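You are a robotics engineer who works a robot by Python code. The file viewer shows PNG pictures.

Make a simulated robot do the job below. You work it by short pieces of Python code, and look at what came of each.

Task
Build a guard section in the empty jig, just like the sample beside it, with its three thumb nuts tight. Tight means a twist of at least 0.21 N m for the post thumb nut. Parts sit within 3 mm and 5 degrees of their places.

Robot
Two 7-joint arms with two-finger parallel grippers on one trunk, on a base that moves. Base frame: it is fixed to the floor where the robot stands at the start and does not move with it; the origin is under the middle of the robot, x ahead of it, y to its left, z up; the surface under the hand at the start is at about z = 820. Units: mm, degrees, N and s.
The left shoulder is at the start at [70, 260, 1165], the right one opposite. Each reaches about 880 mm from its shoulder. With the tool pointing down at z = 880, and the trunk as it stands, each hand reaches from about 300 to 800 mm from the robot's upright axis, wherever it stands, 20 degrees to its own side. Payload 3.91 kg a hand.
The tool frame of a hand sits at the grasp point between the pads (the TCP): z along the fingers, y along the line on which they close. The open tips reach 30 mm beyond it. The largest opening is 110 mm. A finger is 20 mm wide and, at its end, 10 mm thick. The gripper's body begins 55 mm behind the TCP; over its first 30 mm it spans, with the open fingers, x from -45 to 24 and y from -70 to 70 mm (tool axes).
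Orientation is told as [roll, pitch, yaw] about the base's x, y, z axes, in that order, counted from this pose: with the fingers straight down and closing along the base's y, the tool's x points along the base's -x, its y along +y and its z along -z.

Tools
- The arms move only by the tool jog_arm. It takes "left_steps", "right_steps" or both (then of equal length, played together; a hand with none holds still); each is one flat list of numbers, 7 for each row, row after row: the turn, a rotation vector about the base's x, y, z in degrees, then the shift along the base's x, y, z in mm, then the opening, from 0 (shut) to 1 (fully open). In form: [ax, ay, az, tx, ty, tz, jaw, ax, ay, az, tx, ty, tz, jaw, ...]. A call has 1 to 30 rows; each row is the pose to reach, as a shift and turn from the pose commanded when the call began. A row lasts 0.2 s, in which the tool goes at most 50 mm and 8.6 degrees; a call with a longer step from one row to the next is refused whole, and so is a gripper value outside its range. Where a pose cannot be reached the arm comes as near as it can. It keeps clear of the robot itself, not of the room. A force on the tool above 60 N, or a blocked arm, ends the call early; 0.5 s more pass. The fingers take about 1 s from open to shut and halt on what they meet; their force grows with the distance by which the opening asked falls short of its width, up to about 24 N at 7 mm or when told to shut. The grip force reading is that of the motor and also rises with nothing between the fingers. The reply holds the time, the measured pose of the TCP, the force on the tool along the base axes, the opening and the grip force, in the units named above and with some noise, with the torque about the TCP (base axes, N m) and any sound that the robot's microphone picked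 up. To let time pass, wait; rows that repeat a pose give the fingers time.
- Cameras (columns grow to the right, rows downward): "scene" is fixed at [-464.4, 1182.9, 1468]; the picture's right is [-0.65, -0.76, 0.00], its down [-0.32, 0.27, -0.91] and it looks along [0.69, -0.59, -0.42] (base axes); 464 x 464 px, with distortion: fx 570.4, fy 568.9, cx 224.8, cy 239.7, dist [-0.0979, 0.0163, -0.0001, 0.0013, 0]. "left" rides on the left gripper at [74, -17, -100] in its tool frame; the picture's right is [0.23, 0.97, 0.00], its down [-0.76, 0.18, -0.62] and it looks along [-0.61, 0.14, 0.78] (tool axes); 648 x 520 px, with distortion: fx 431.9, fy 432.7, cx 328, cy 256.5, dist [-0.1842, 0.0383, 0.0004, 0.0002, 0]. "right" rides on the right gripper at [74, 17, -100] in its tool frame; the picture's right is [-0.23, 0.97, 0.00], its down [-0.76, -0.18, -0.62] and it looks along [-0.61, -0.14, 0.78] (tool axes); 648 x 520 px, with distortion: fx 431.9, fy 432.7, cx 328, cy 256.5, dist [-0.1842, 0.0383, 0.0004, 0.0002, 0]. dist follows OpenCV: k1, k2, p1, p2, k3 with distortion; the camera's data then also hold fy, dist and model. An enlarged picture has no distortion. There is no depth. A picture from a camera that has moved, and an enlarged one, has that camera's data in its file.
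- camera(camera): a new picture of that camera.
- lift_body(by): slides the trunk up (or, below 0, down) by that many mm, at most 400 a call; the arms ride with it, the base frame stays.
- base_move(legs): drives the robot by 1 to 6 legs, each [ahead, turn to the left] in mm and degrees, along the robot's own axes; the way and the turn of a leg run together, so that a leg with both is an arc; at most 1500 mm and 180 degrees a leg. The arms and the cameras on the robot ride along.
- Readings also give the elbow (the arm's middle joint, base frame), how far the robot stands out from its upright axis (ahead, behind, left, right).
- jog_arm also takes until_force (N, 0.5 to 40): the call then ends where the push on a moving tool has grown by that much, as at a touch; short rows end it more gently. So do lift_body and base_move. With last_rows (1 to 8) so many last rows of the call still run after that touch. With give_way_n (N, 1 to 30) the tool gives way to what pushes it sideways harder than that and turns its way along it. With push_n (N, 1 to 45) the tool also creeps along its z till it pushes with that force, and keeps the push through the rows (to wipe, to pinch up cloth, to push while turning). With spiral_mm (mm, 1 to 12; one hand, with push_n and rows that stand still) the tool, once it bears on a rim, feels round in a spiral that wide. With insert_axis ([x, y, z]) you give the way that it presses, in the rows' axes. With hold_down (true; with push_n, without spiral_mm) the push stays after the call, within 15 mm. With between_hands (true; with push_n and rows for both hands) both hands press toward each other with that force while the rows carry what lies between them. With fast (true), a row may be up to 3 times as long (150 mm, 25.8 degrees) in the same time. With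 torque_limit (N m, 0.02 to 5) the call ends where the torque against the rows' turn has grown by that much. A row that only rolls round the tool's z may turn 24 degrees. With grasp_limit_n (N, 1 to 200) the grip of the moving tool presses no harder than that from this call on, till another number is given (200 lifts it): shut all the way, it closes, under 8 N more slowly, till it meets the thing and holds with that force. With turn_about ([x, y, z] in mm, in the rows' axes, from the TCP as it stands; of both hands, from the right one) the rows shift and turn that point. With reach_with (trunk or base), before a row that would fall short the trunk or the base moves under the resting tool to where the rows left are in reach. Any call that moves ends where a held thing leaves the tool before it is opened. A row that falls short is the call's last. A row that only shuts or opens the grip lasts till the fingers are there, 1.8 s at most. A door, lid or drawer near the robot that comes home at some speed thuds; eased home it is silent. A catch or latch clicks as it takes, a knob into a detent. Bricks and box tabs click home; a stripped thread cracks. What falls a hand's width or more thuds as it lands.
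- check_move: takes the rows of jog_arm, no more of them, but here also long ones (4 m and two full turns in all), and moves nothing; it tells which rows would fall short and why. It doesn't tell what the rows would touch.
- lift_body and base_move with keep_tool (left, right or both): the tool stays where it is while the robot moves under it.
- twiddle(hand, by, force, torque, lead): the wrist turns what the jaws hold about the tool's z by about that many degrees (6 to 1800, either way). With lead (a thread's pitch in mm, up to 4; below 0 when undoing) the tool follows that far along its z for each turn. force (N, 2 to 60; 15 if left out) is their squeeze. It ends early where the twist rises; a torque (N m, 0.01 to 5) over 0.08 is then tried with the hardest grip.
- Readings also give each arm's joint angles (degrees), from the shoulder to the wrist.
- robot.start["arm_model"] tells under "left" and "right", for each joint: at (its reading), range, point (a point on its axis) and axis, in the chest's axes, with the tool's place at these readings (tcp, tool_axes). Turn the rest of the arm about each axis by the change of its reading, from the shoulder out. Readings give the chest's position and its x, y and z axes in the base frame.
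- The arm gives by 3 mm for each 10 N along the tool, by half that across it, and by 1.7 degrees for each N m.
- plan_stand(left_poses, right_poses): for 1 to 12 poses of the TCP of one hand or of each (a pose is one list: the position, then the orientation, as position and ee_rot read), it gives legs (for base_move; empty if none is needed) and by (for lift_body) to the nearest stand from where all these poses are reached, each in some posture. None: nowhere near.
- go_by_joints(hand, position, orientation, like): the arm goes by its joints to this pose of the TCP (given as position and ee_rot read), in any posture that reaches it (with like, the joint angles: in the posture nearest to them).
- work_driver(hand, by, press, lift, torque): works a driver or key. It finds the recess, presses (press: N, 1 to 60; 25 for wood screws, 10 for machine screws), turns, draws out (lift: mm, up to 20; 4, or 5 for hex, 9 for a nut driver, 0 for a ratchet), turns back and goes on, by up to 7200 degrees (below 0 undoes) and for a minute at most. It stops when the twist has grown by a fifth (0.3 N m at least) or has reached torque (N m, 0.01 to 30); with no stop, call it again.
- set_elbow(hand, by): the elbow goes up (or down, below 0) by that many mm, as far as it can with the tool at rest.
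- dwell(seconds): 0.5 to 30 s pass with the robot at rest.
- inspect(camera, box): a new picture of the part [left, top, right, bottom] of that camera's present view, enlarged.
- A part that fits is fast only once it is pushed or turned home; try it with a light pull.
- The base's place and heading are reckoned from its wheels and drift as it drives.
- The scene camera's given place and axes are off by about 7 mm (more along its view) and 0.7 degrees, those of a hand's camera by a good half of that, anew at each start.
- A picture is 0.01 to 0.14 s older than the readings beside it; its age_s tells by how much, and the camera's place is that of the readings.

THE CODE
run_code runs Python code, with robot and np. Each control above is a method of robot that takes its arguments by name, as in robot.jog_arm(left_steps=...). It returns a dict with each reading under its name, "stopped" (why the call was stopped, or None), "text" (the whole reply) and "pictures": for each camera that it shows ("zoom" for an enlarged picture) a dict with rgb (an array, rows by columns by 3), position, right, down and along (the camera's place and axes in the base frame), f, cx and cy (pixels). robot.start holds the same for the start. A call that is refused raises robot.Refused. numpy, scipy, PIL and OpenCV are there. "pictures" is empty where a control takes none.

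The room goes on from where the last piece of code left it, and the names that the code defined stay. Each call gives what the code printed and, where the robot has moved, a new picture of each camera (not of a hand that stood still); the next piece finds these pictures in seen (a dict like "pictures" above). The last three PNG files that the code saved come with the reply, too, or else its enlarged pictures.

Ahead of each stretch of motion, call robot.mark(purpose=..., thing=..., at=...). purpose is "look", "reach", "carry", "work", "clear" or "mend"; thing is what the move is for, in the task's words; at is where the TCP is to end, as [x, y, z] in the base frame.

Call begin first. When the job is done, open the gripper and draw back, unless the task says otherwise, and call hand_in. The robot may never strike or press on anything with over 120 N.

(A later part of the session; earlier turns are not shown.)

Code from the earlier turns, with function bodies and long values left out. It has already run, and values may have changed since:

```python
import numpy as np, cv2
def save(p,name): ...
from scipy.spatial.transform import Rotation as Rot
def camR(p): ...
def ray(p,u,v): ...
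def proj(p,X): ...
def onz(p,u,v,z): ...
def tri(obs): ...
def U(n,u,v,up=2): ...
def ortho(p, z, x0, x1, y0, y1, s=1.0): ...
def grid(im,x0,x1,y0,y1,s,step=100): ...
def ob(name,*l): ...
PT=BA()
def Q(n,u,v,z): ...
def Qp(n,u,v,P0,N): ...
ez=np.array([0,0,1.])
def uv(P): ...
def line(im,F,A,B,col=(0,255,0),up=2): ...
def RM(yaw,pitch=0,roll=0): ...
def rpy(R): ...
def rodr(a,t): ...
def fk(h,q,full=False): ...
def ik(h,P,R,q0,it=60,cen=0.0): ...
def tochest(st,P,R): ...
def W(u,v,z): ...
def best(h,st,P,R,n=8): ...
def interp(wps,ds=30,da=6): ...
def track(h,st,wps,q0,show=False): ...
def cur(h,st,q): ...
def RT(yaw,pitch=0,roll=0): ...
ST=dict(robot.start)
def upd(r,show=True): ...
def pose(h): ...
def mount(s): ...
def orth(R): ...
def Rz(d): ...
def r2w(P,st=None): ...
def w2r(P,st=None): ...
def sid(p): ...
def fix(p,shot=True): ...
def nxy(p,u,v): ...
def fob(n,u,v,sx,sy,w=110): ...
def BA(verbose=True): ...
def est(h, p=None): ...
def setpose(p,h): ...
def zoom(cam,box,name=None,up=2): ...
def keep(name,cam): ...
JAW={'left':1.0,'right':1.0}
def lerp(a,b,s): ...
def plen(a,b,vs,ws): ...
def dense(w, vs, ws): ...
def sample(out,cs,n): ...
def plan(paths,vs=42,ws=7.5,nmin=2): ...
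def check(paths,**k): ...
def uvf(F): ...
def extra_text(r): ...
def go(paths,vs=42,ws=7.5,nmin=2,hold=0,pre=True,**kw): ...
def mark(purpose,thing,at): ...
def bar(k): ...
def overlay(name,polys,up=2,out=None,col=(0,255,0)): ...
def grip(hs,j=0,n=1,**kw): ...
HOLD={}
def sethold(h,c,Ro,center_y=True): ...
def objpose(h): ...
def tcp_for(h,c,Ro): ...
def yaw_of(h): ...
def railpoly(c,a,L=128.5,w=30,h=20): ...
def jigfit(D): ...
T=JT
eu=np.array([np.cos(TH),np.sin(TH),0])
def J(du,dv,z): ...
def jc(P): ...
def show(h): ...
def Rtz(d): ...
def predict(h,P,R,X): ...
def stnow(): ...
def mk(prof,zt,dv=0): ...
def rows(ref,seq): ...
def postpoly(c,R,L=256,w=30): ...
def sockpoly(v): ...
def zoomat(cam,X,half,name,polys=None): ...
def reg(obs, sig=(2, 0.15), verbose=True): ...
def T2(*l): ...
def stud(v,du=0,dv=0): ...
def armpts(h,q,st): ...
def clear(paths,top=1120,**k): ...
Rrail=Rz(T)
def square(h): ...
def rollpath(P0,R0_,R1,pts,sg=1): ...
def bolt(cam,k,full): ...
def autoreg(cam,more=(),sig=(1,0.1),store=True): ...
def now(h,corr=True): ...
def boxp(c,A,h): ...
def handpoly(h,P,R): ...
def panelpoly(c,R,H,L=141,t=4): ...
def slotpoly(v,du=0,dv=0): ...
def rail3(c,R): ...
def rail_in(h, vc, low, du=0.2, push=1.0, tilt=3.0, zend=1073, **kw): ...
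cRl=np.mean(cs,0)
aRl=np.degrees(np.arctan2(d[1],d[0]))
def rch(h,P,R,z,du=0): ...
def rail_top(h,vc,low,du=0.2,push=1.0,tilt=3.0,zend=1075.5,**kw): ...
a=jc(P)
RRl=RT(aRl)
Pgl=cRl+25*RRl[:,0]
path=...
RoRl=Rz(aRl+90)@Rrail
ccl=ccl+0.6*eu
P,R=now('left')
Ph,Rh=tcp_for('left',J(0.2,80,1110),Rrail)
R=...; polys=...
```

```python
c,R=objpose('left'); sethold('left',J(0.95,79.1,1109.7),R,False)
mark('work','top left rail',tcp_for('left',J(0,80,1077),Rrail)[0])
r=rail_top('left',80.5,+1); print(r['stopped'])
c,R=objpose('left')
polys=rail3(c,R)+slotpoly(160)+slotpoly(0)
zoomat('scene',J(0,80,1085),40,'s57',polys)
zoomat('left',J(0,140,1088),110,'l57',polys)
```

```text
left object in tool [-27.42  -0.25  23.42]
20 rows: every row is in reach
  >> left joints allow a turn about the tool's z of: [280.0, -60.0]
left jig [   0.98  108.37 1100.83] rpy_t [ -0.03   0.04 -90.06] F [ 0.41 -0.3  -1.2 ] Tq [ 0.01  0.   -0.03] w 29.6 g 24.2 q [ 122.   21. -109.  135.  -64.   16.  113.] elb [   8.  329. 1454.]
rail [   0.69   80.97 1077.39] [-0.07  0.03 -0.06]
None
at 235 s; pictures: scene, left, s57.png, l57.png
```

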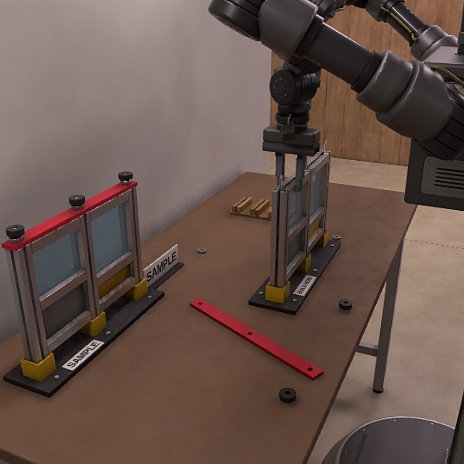

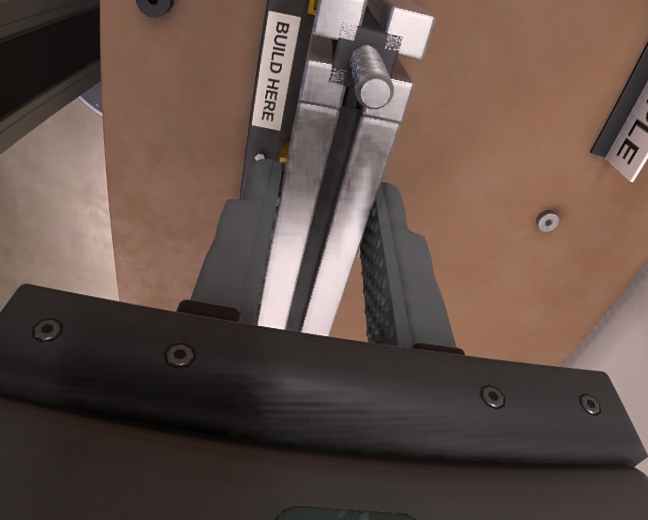

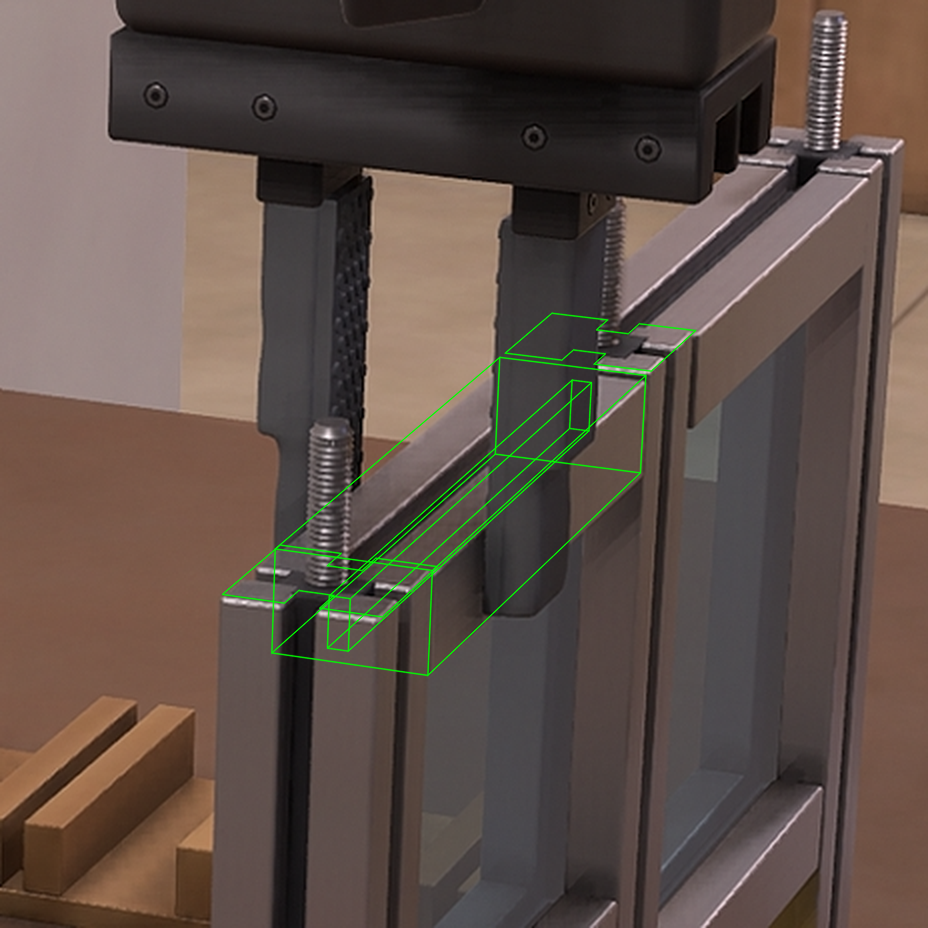

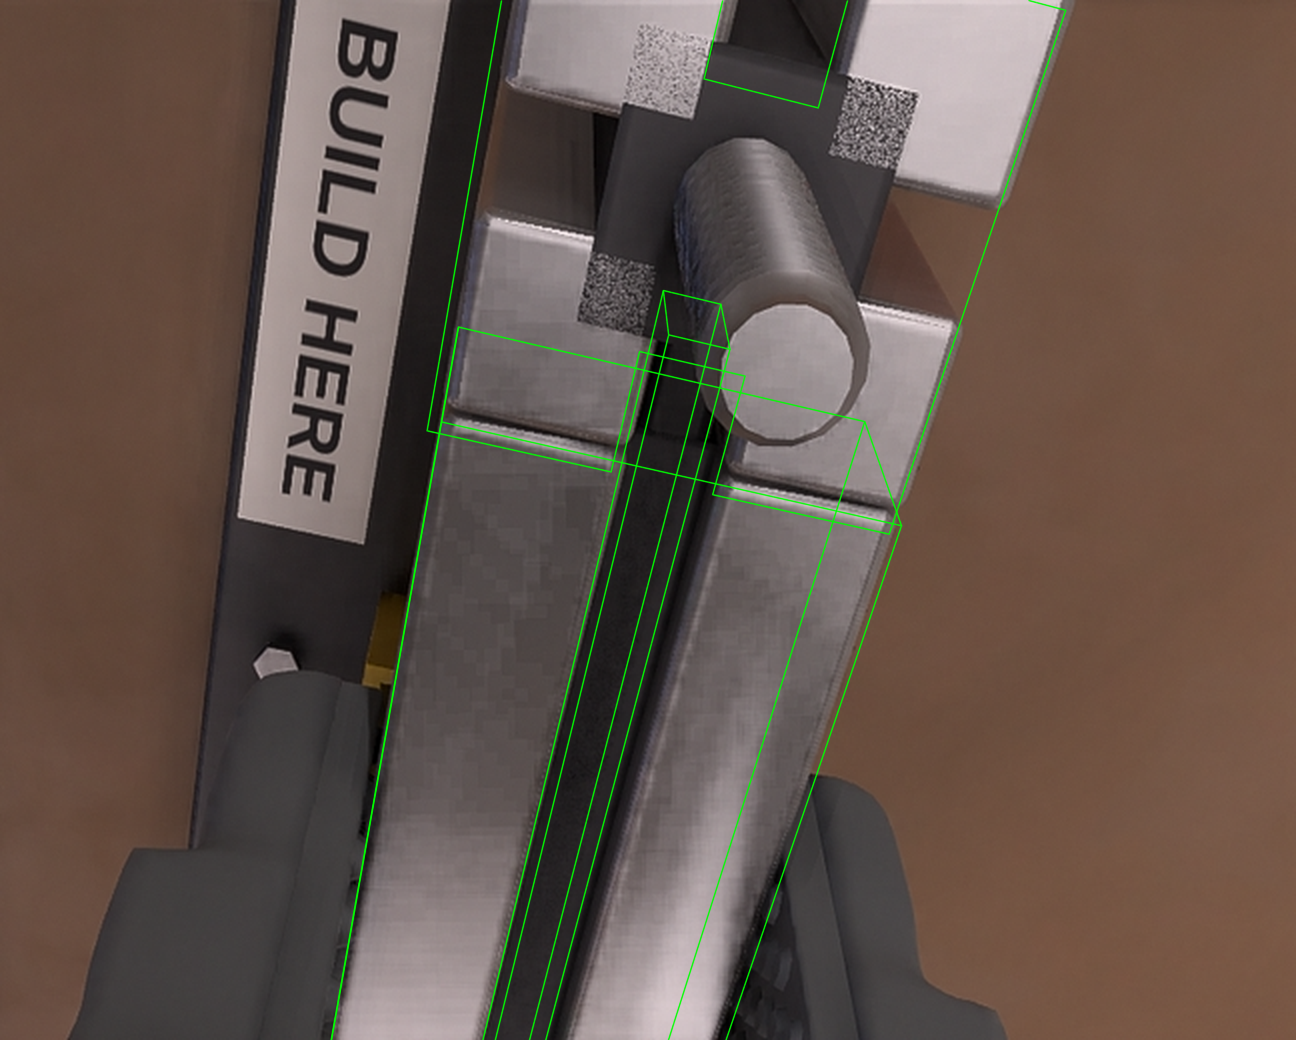

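```python
P,R=now('left'); a=jc(P)
mark('clear','top left rail',P+60*ez)
r=grip('left',0.42)
cS=(PT['hF']+PT['hN'])/2; dS=uv(PT['hF']-PT['hN']); aS=np.degrees(np.arctan2(dS[1],dS[0])); print(jc(cS),aS,np.linalg.norm(dS))
RS=RT(aS); Pgs=cS.copy(); Pgs[2]=850.8
path={'left':[(J(a[0],a[1],1165),RT(-90),0.42,25),(J(25,290,1150),RT(-62),0.48,70),(Pgs+130*ez,RS,0.5,50),(Pgs+60*ez,RS,0.5,0)]}
clear(path,vs=38)
mark('reach','red strip',Pgs)
r=go(path,vs=38)
def circ(c,r_,R=np.eye(3),n=16): return [[c+R@[r_*np.cos(t),r_*np.sin(t),0] for t in np.linspace(0,2*np.pi,n+1)]]
def strip3(c,R,L=180,w=15,rh=4.7): 
    o=boxp(c,R.T,np.array([w,L,4]))
    for s in (-160,0,160): o+=circ(c+R@[0,s,4],rh,R)
    return o
print(Rrail@np.eye(3), Rz(T))
RoS=Rz(aS+90)@Rrail; ccs=cS.copy(); ccs[2]=823.4
polys=strip3(ccs,RoS)
keep('l58','left'); overlay('l58',polys)
zoomat('left',cS,60,'l58z',polys)
zoomat('scene',cS,75,'s58',polys)
```

```text
>> left joints allow a turn about the tool's z of: [280.0, -60.0]
left jig [   0.51  108.12 1100.38] rpy_t [ -0.04   0.04 -90.07] F [ 0.07 -0.8   1.  ] Tq [ 0.02 -0.01  0.05] w 46.3 g 0.1 q [ 122.   21. -109.  135.  -64.   16.  113.] elb [   5.  331. 1455.]
[  2.97 314.67 827.36] -23.999515449473584 320.01969508637046
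  left clearance (92, 'J6', 'row', 14, 'post', 160) ik err 0.0 q end [  96.   54. -122.  127.  -66.  -13.  135.] J5 [  20.  321. 1176.]
15 rows: every row is in reach
  >> left joints allow a turn about the tool's z of: [300.0, -30.0]
left jig [  2.55 315.58 908.74] rpy_t [ -0.11   0.21 -23.88] F [-0.03 -0.54  0.1 ] Tq [-0.02 -0.01  0.06] w 54.3 g 0.0 q [  98.   53. -125.  128.  -64.  -13.  136.] elb [ -61.  513. 1282.]
[[ 0.91 -0.42  0.  ]
 [ 0.42  0.91  0.  ]
 [ 0.    0.    1.  ]] [[ 0.91 -0.42  0.  ]
 [ 0.42  0.91  0.  ]
 [ 0.    0.    1.  ]]
at 240 s; pictures: scene, left, l58.png, l58z.png, s58.png
```

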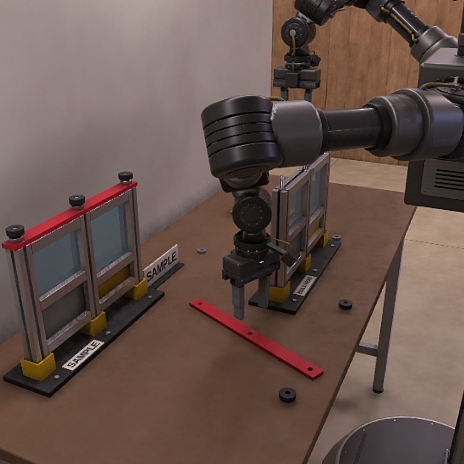

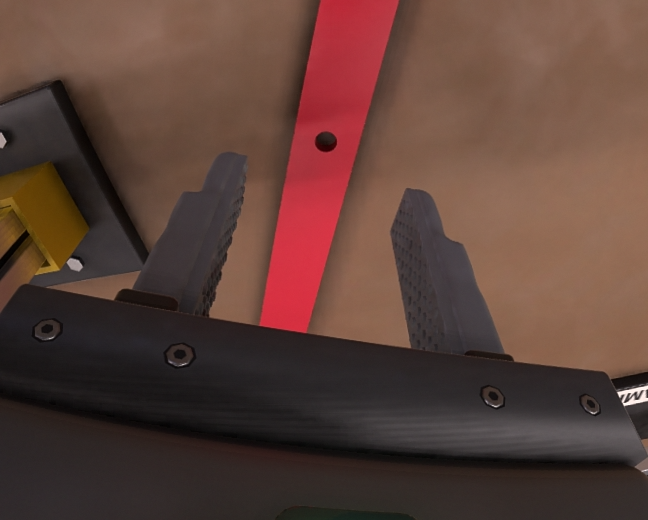

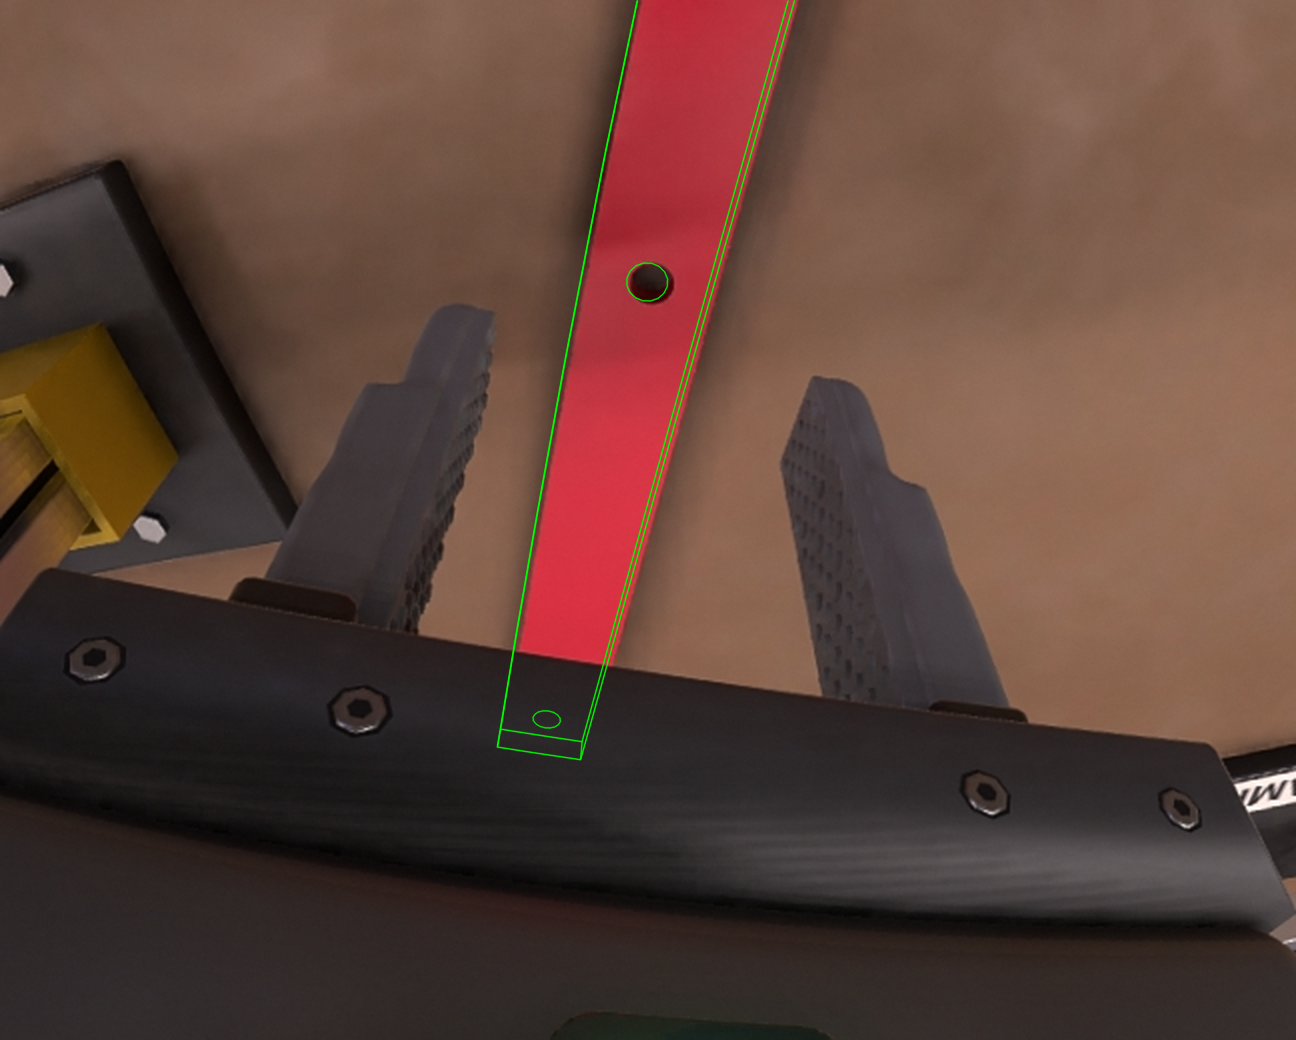

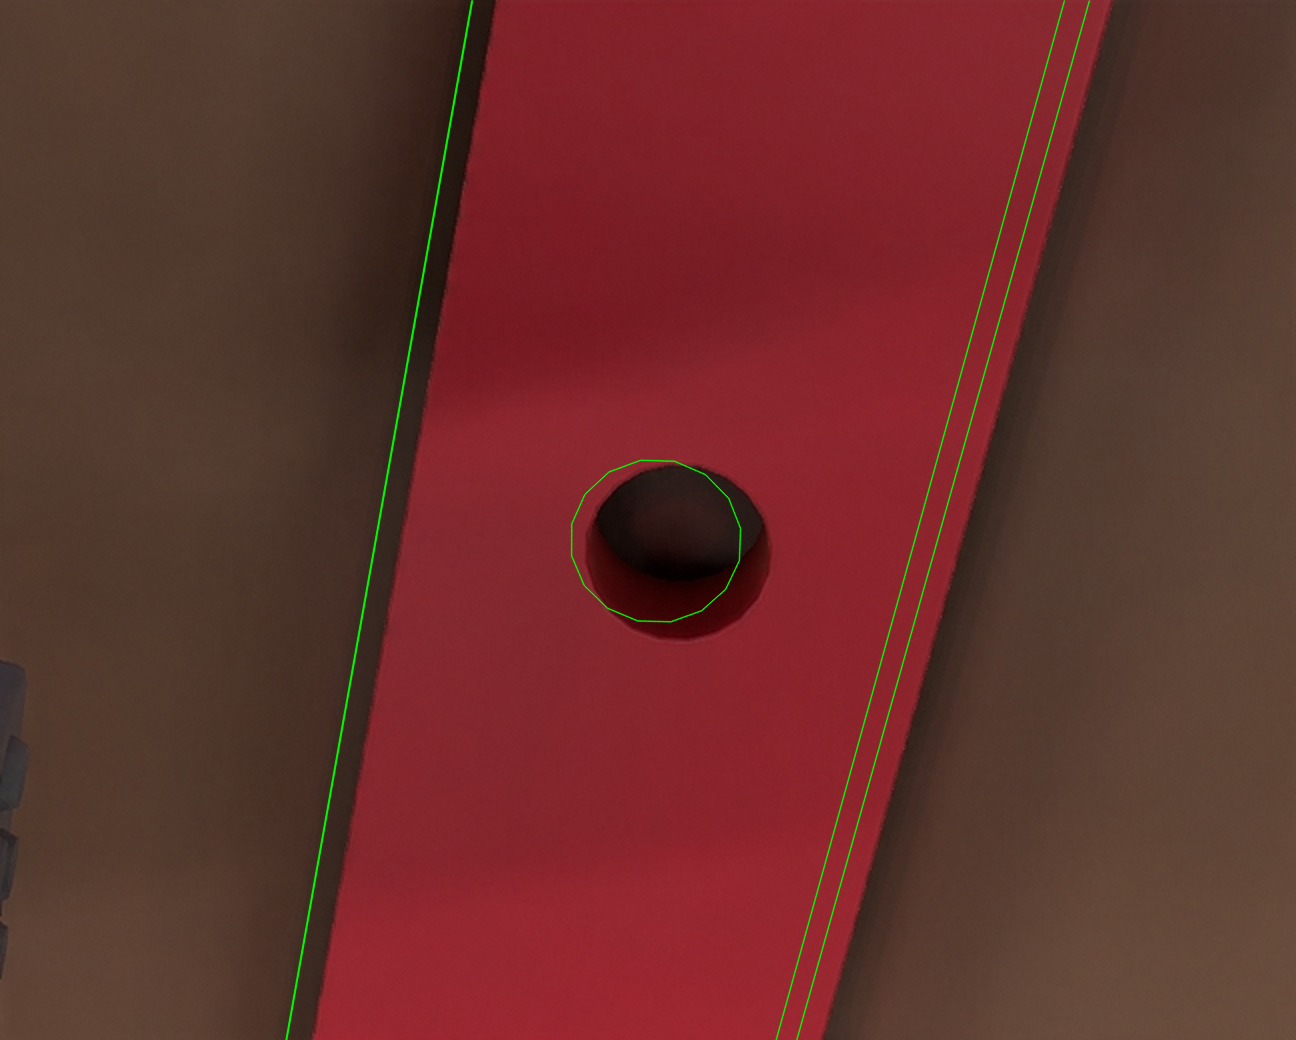

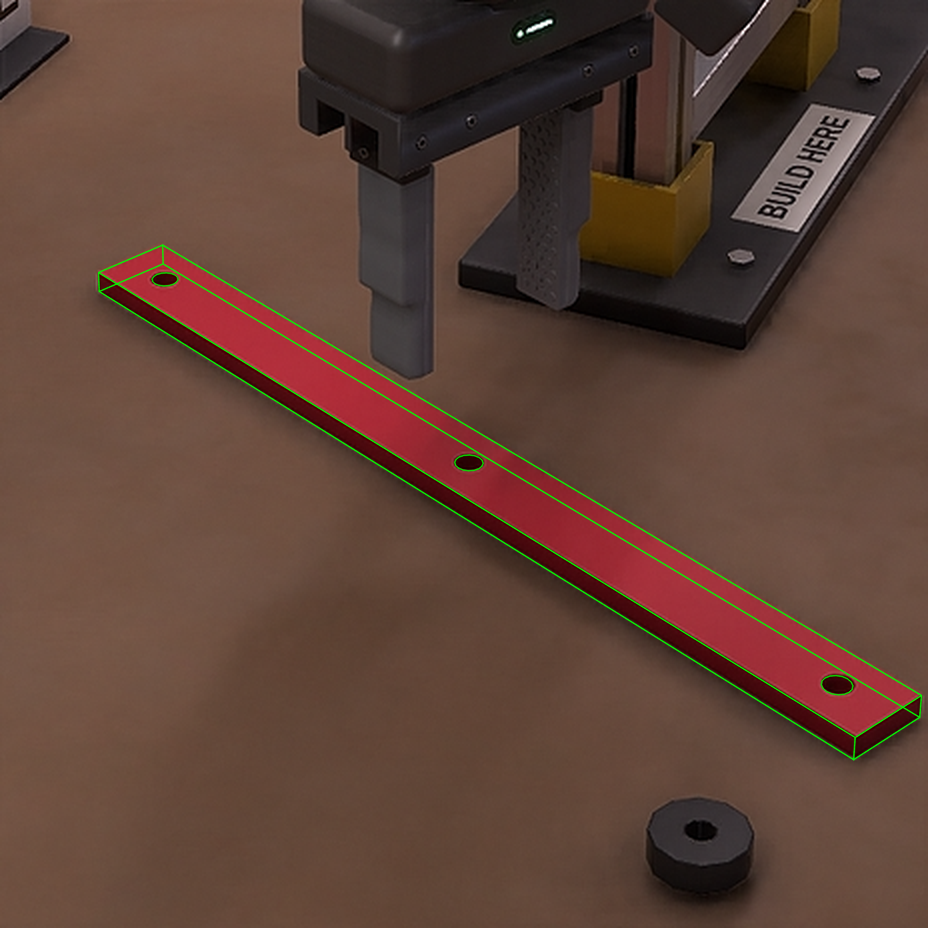

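```python
autoreg('left',more=[('l58z',cS,678,552)],store=False)
Pgs[2]=850.6
r=go({'left':[(Pgs,RS,0.42,0)]},vs=18)
keep('l59','left'); 
zoomat('scene',cS,22,'s59',strip3(ccs,RoS,rh=5.1))
```

```text
bolt bLf 67 [2.1  0.61]
reg left shift uvz [-0.76 -1.02 -0.41] rot [ 0.05 -0.09  0.15] rms 0.22
6 rows: every row is in reach
  >> left joints allow a turn about the tool's z of: [300.0, -40.0]
left jig [  3.64 312.86 851.52] rpy_t [  0.18  -0.41 -23.68] F [ 0.37 -0.39  0.8 ] Tq [ 0.01 -0.   -0.01] w 46.4 g 0.0 q [  88.   52. -125.  121.  -58.  -19.  130.] elb [ -53.  508. 1237.]
at 242 s; pictures: scene, left, s59.png
```

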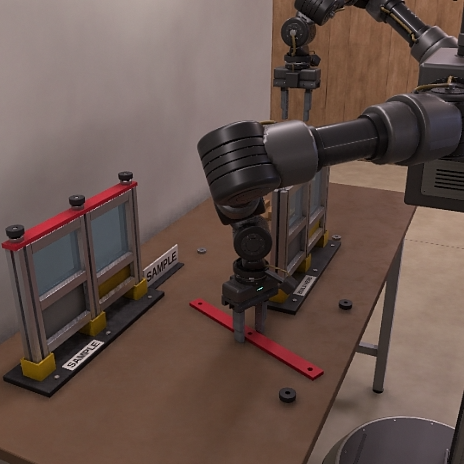

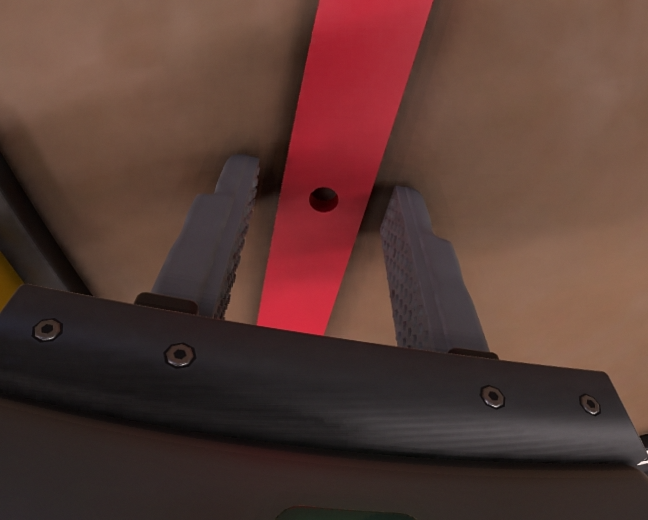

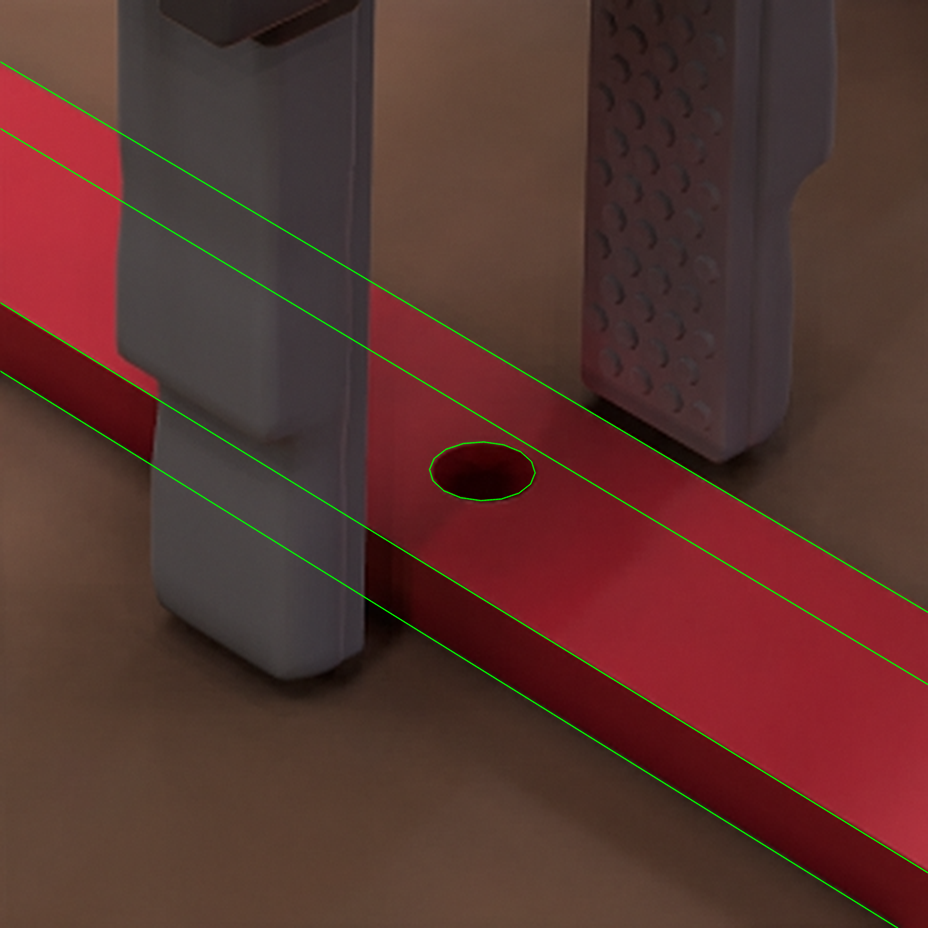

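```python
r=grip('left',0)
sethold('left',ccs,RoS); square('left')
P,R=now('left')
Ph,Rh=tcp_for('left',J(0.2,0.3,1128),Rrail); print(jc(Ph),rpy(Rz(-T)@Rh))
if 28<ST['left_width']<31:
    mark('carry','red strip',Ph)
    r=go({'left':[(P+28*ez,R,0,0)]},vs=8)
    keep('l60','left')
    zoomat('scene',cS+28*ez,75,'s60',strip3(*objpose('left'),rh=5.1))
```

```text
>> left joints allow a turn about the tool's z of: [300.0, -40.0]
left jig [  3.68 312.95 851.96] rpy_t [  0.19  -0.4  -23.69] F [-0.53 -0.2  -0.5 ] Tq [-0.05  0.01  0.05] w 29.7 g 24.4 q [  88.   52. -125.  121.  -58.  -19.  130.] elb [ -53.  508. 1237.]
left object in tool [ 1.54  0.   28.56]
[   0.2    -1.04 1156.57] [  0.   -0.4 -90. ]
6 rows: every row is in reach
  >> left joints allow a turn about the tool's z of: [300.0, -40.0]
left jig [  3.64 314.09 880.01] rpy_t [  0.14  -0.37 -23.69] F [-1.18 -0.89 -2.2 ] Tq [ 0.02 -0.01  0.01] w 29.7 g 23.8 q [  92.   53. -124.  124.  -62.  -17.  133.] elb [ -61.  511. 1256.]
at 244 s; pictures: scene, left, s60.png
```

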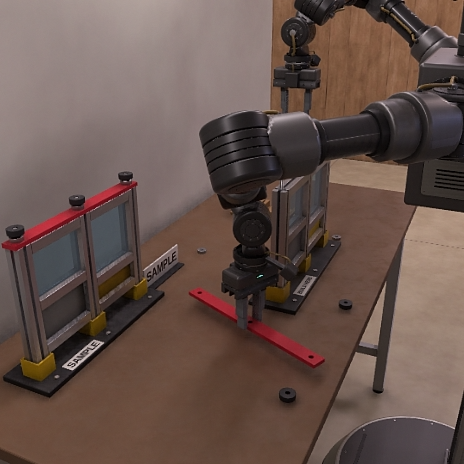

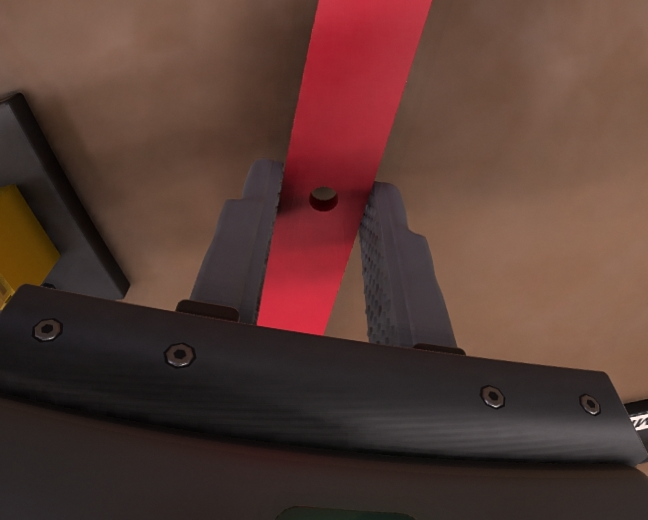

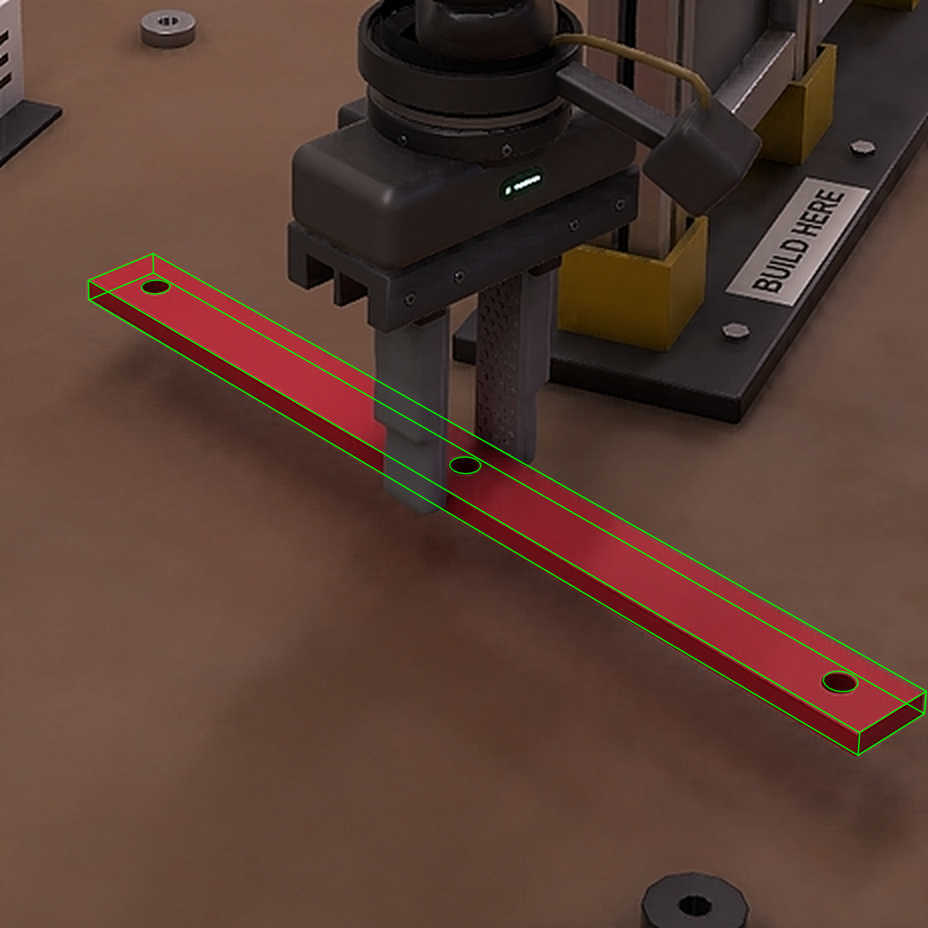

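```python
def Ro_(y): return Rz(y+90)@Rrail
wp=[tcp_for('left',J(28,312,1010),Ro_(-29))+(0,60),tcp_for('left',J(32,300,1152),Ro_(-48))+(0,50),tcp_for('left',J(14,120,1152),Ro_(-88))+(0,60),tcp_for('left',J(0.2,0.3,1147),Rrail)+(0,12),(Ph,Rh,0,0)]
start,S=plan({'left':wp},vs=28,ws=5); worst=1e9
for P,R,j in S['left']:
    c=P+R@HOLD['left'][0]; Ro=R@HOLD['left'][1]
    pts=np.array([jc(c+Ro@[a,s,-4]) for a in(-15,0,15) for s in np.linspace(-180,180,73)])
    d=min(np.linalg.norm(np.c_[np.maximum(abs(pts[:,0])-w_,0),np.maximum(abs(pts[:,1]-v)-w_,0),np.maximum(pts[:,2]-tp,0)],axis=1).min() for v in(-160,0,160) for w_,tp in((15,1088),(4,1118)))
    print(round(d),end=' ')
clear({'left':wp},vs=28,ws=5)
r=go({'left':wp},vs=28,ws=5)
autoreg('left'); autoreg('right')
c,R=objpose('left'); print(jc(c),np.degrees(Rot.from_matrix(Rz(-T)@R).as_rotvec()))
polys=strip3(c,R,rh=5.1)+sum([circ(J(0,v,1118),3) for v in(-160,0,160)],[])
zoomat('left',J(0,0,1128),70,'l61',polys)
zoomat('right',J(0,-160,1122),60,'r61',polys)
zoomat('scene',J(0,120,1120),25,'s61',polys)
```

```text
108 108 109 109 110 109 108 104 100 94 91 87 76 60 46 36 31 30 30 29 29 28 27 25 13 6   left clearance (91, 'J6', 'row', 0, 'post', 160) ik err 0.0 q end [ 129.    6. -103.  122.  -61.   28.  118.] J5 [ -32.   18. 1415.]
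26 rows: every row is in reach
  >> left joints allow a turn about the tool's z of: [290.0, -50.0]
left jig [   0.72    0.55 1157.05] rpy_t [  0.04  -0.35 -90.1 ] F [-0.45  0.21 -1.8 ] Tq [-0.04 -0.    0.01] w 29.7 g 24.2 q [ 130.    6. -104.  122.  -59.   28.  119.] elb [  -8.  233. 1501.]
  bolt bMn 64 [0.1  0.63]
reg left shift uvz [-0.05 -0.38  0.07] rot [-0.03 -0.01 -0.01] rms 0.01
  bolt bRn 66 [ 0.56 -1.09]
  bolt bRf 62 [ 0.88 -0.87]
reg right shift uvz [-0.51  0.65 -0.4 ] rot [-0.03  0.01  0.05] rms 0.15
[   0.68    1.47 1128.6 ] [ 0.03 -0.04 -0.09]
at 249 s; pictures: scene, left, l61.png, r61.png, s61.png
```

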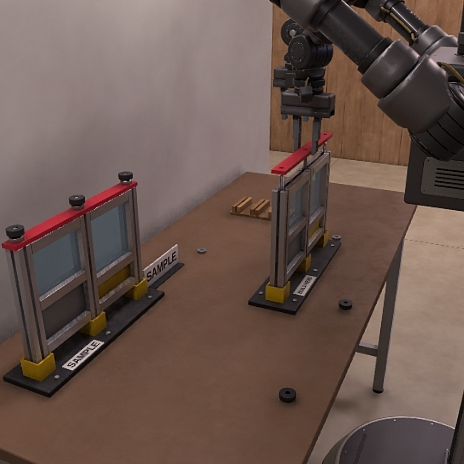

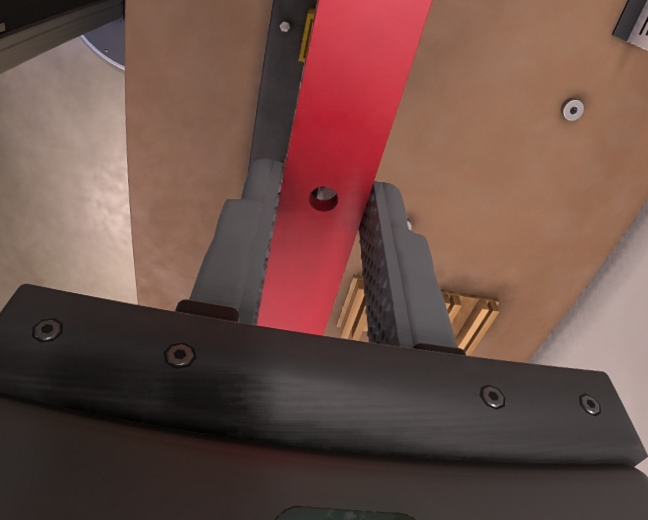

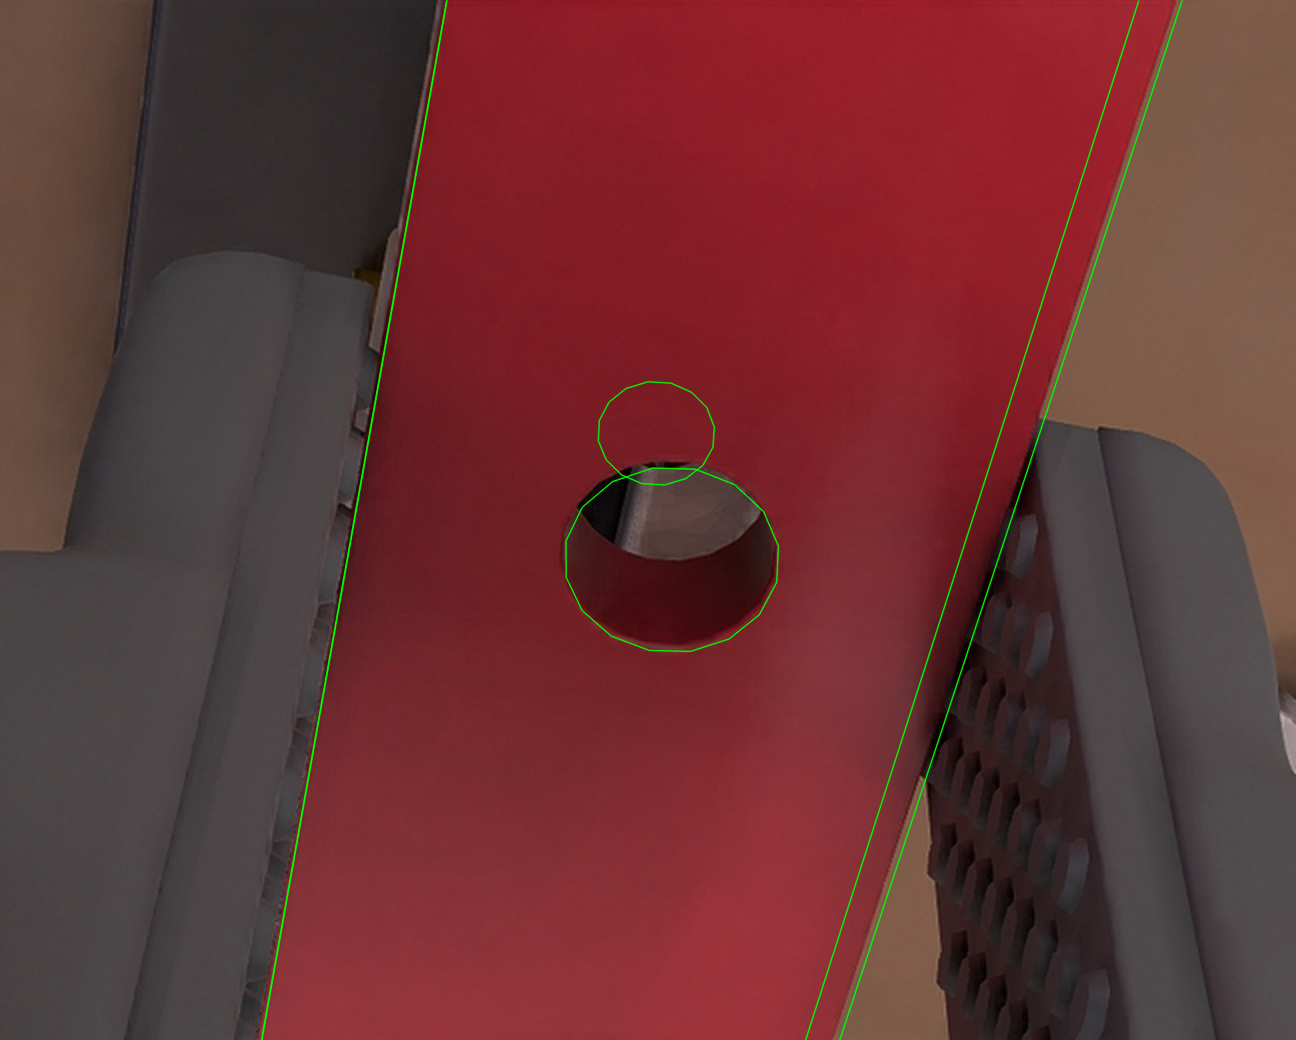

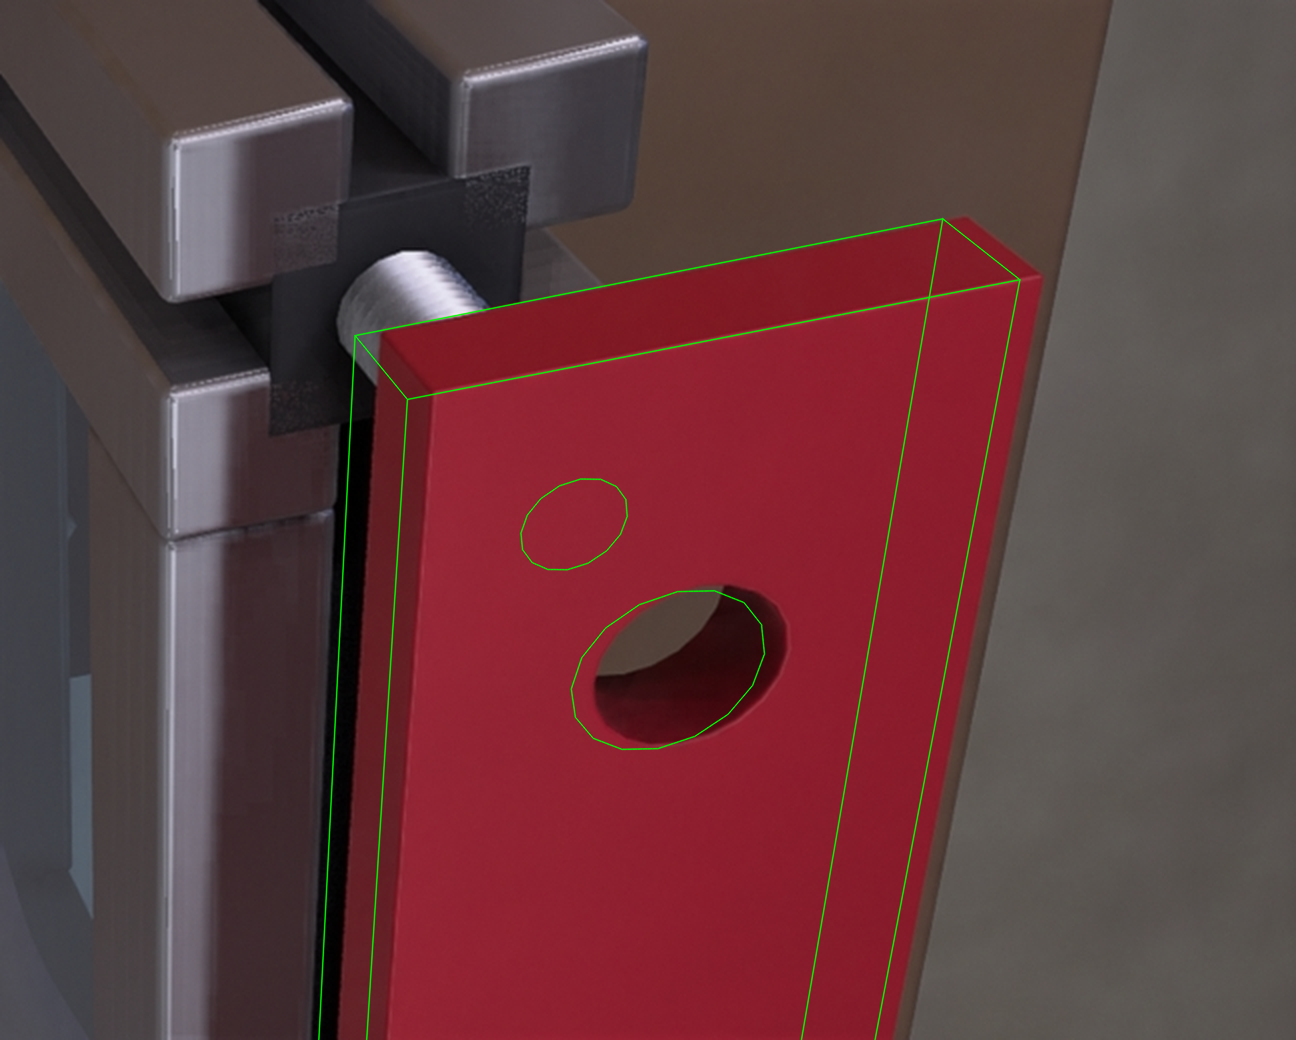

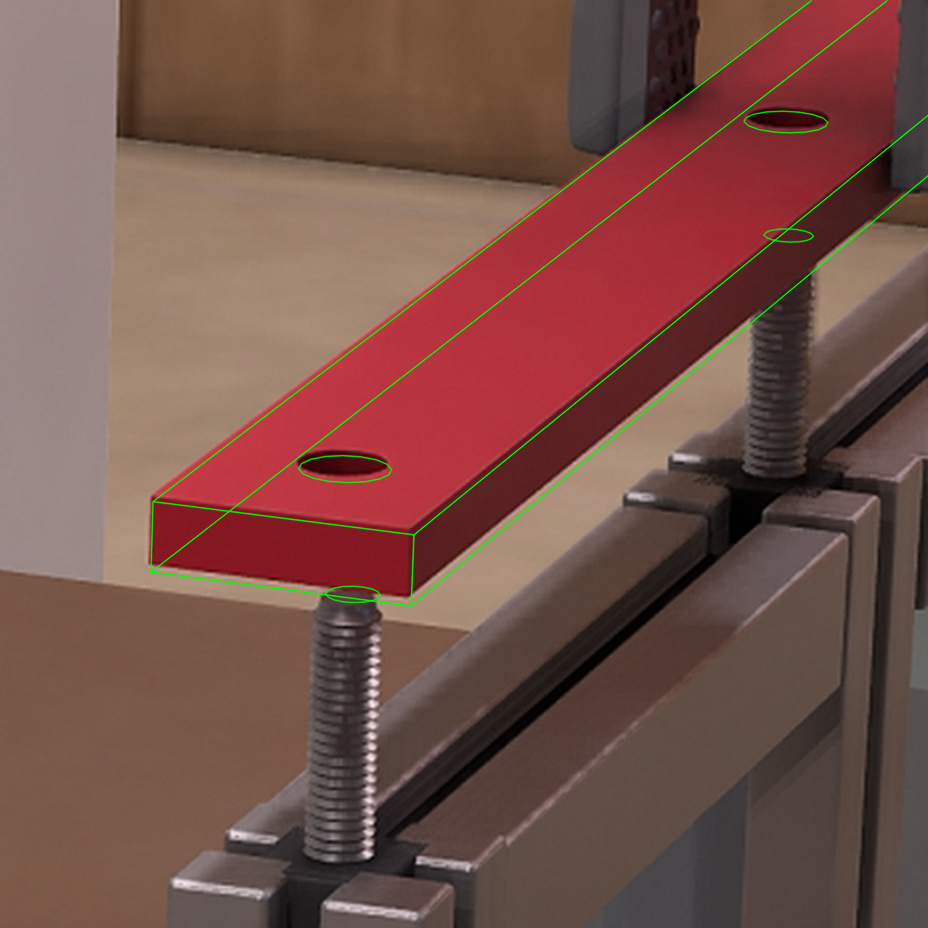

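```python
studs=sum([circ(J(0,v,z),4) for v in(-160,0,160) for z in(1088,1116)],[])+slotpoly(-160)+slotpoly(0)+slotpoly(160)
overlay('r61',studs,out='r61b'); overlay('s61',studs,out='s61b')
zoomat('scene',J(0,-130,1120),20,'s62',polys+studs)
print('R hole',jc(Q('r61',692,664,1132.8)))
print('L hole',jc(Q('s61',342,463,1132.8)),'M hole',jc(Q('s61',786,118,1132.8)),jc(Q('l61',668,555,1132.8)))
print('L stud base',jc(Q('s61',339,853,1088)),'M stud base',jc(Q('s61',775,469,1088)))
```

```text
R hole [  -0.75 -158.88 1132.8 ]
L hole [   1.78  160.01 1132.8 ] M hole [   0.89    0.6  1132.8 ] [   0.43    1.89 1132.8 ]
L stud base [   0.22  160.73 1088.  ] M stud base [   0.14   -0.23 1088.  ]
at 249 s; pictures: r61b.png, s61b.png, s62.png
```

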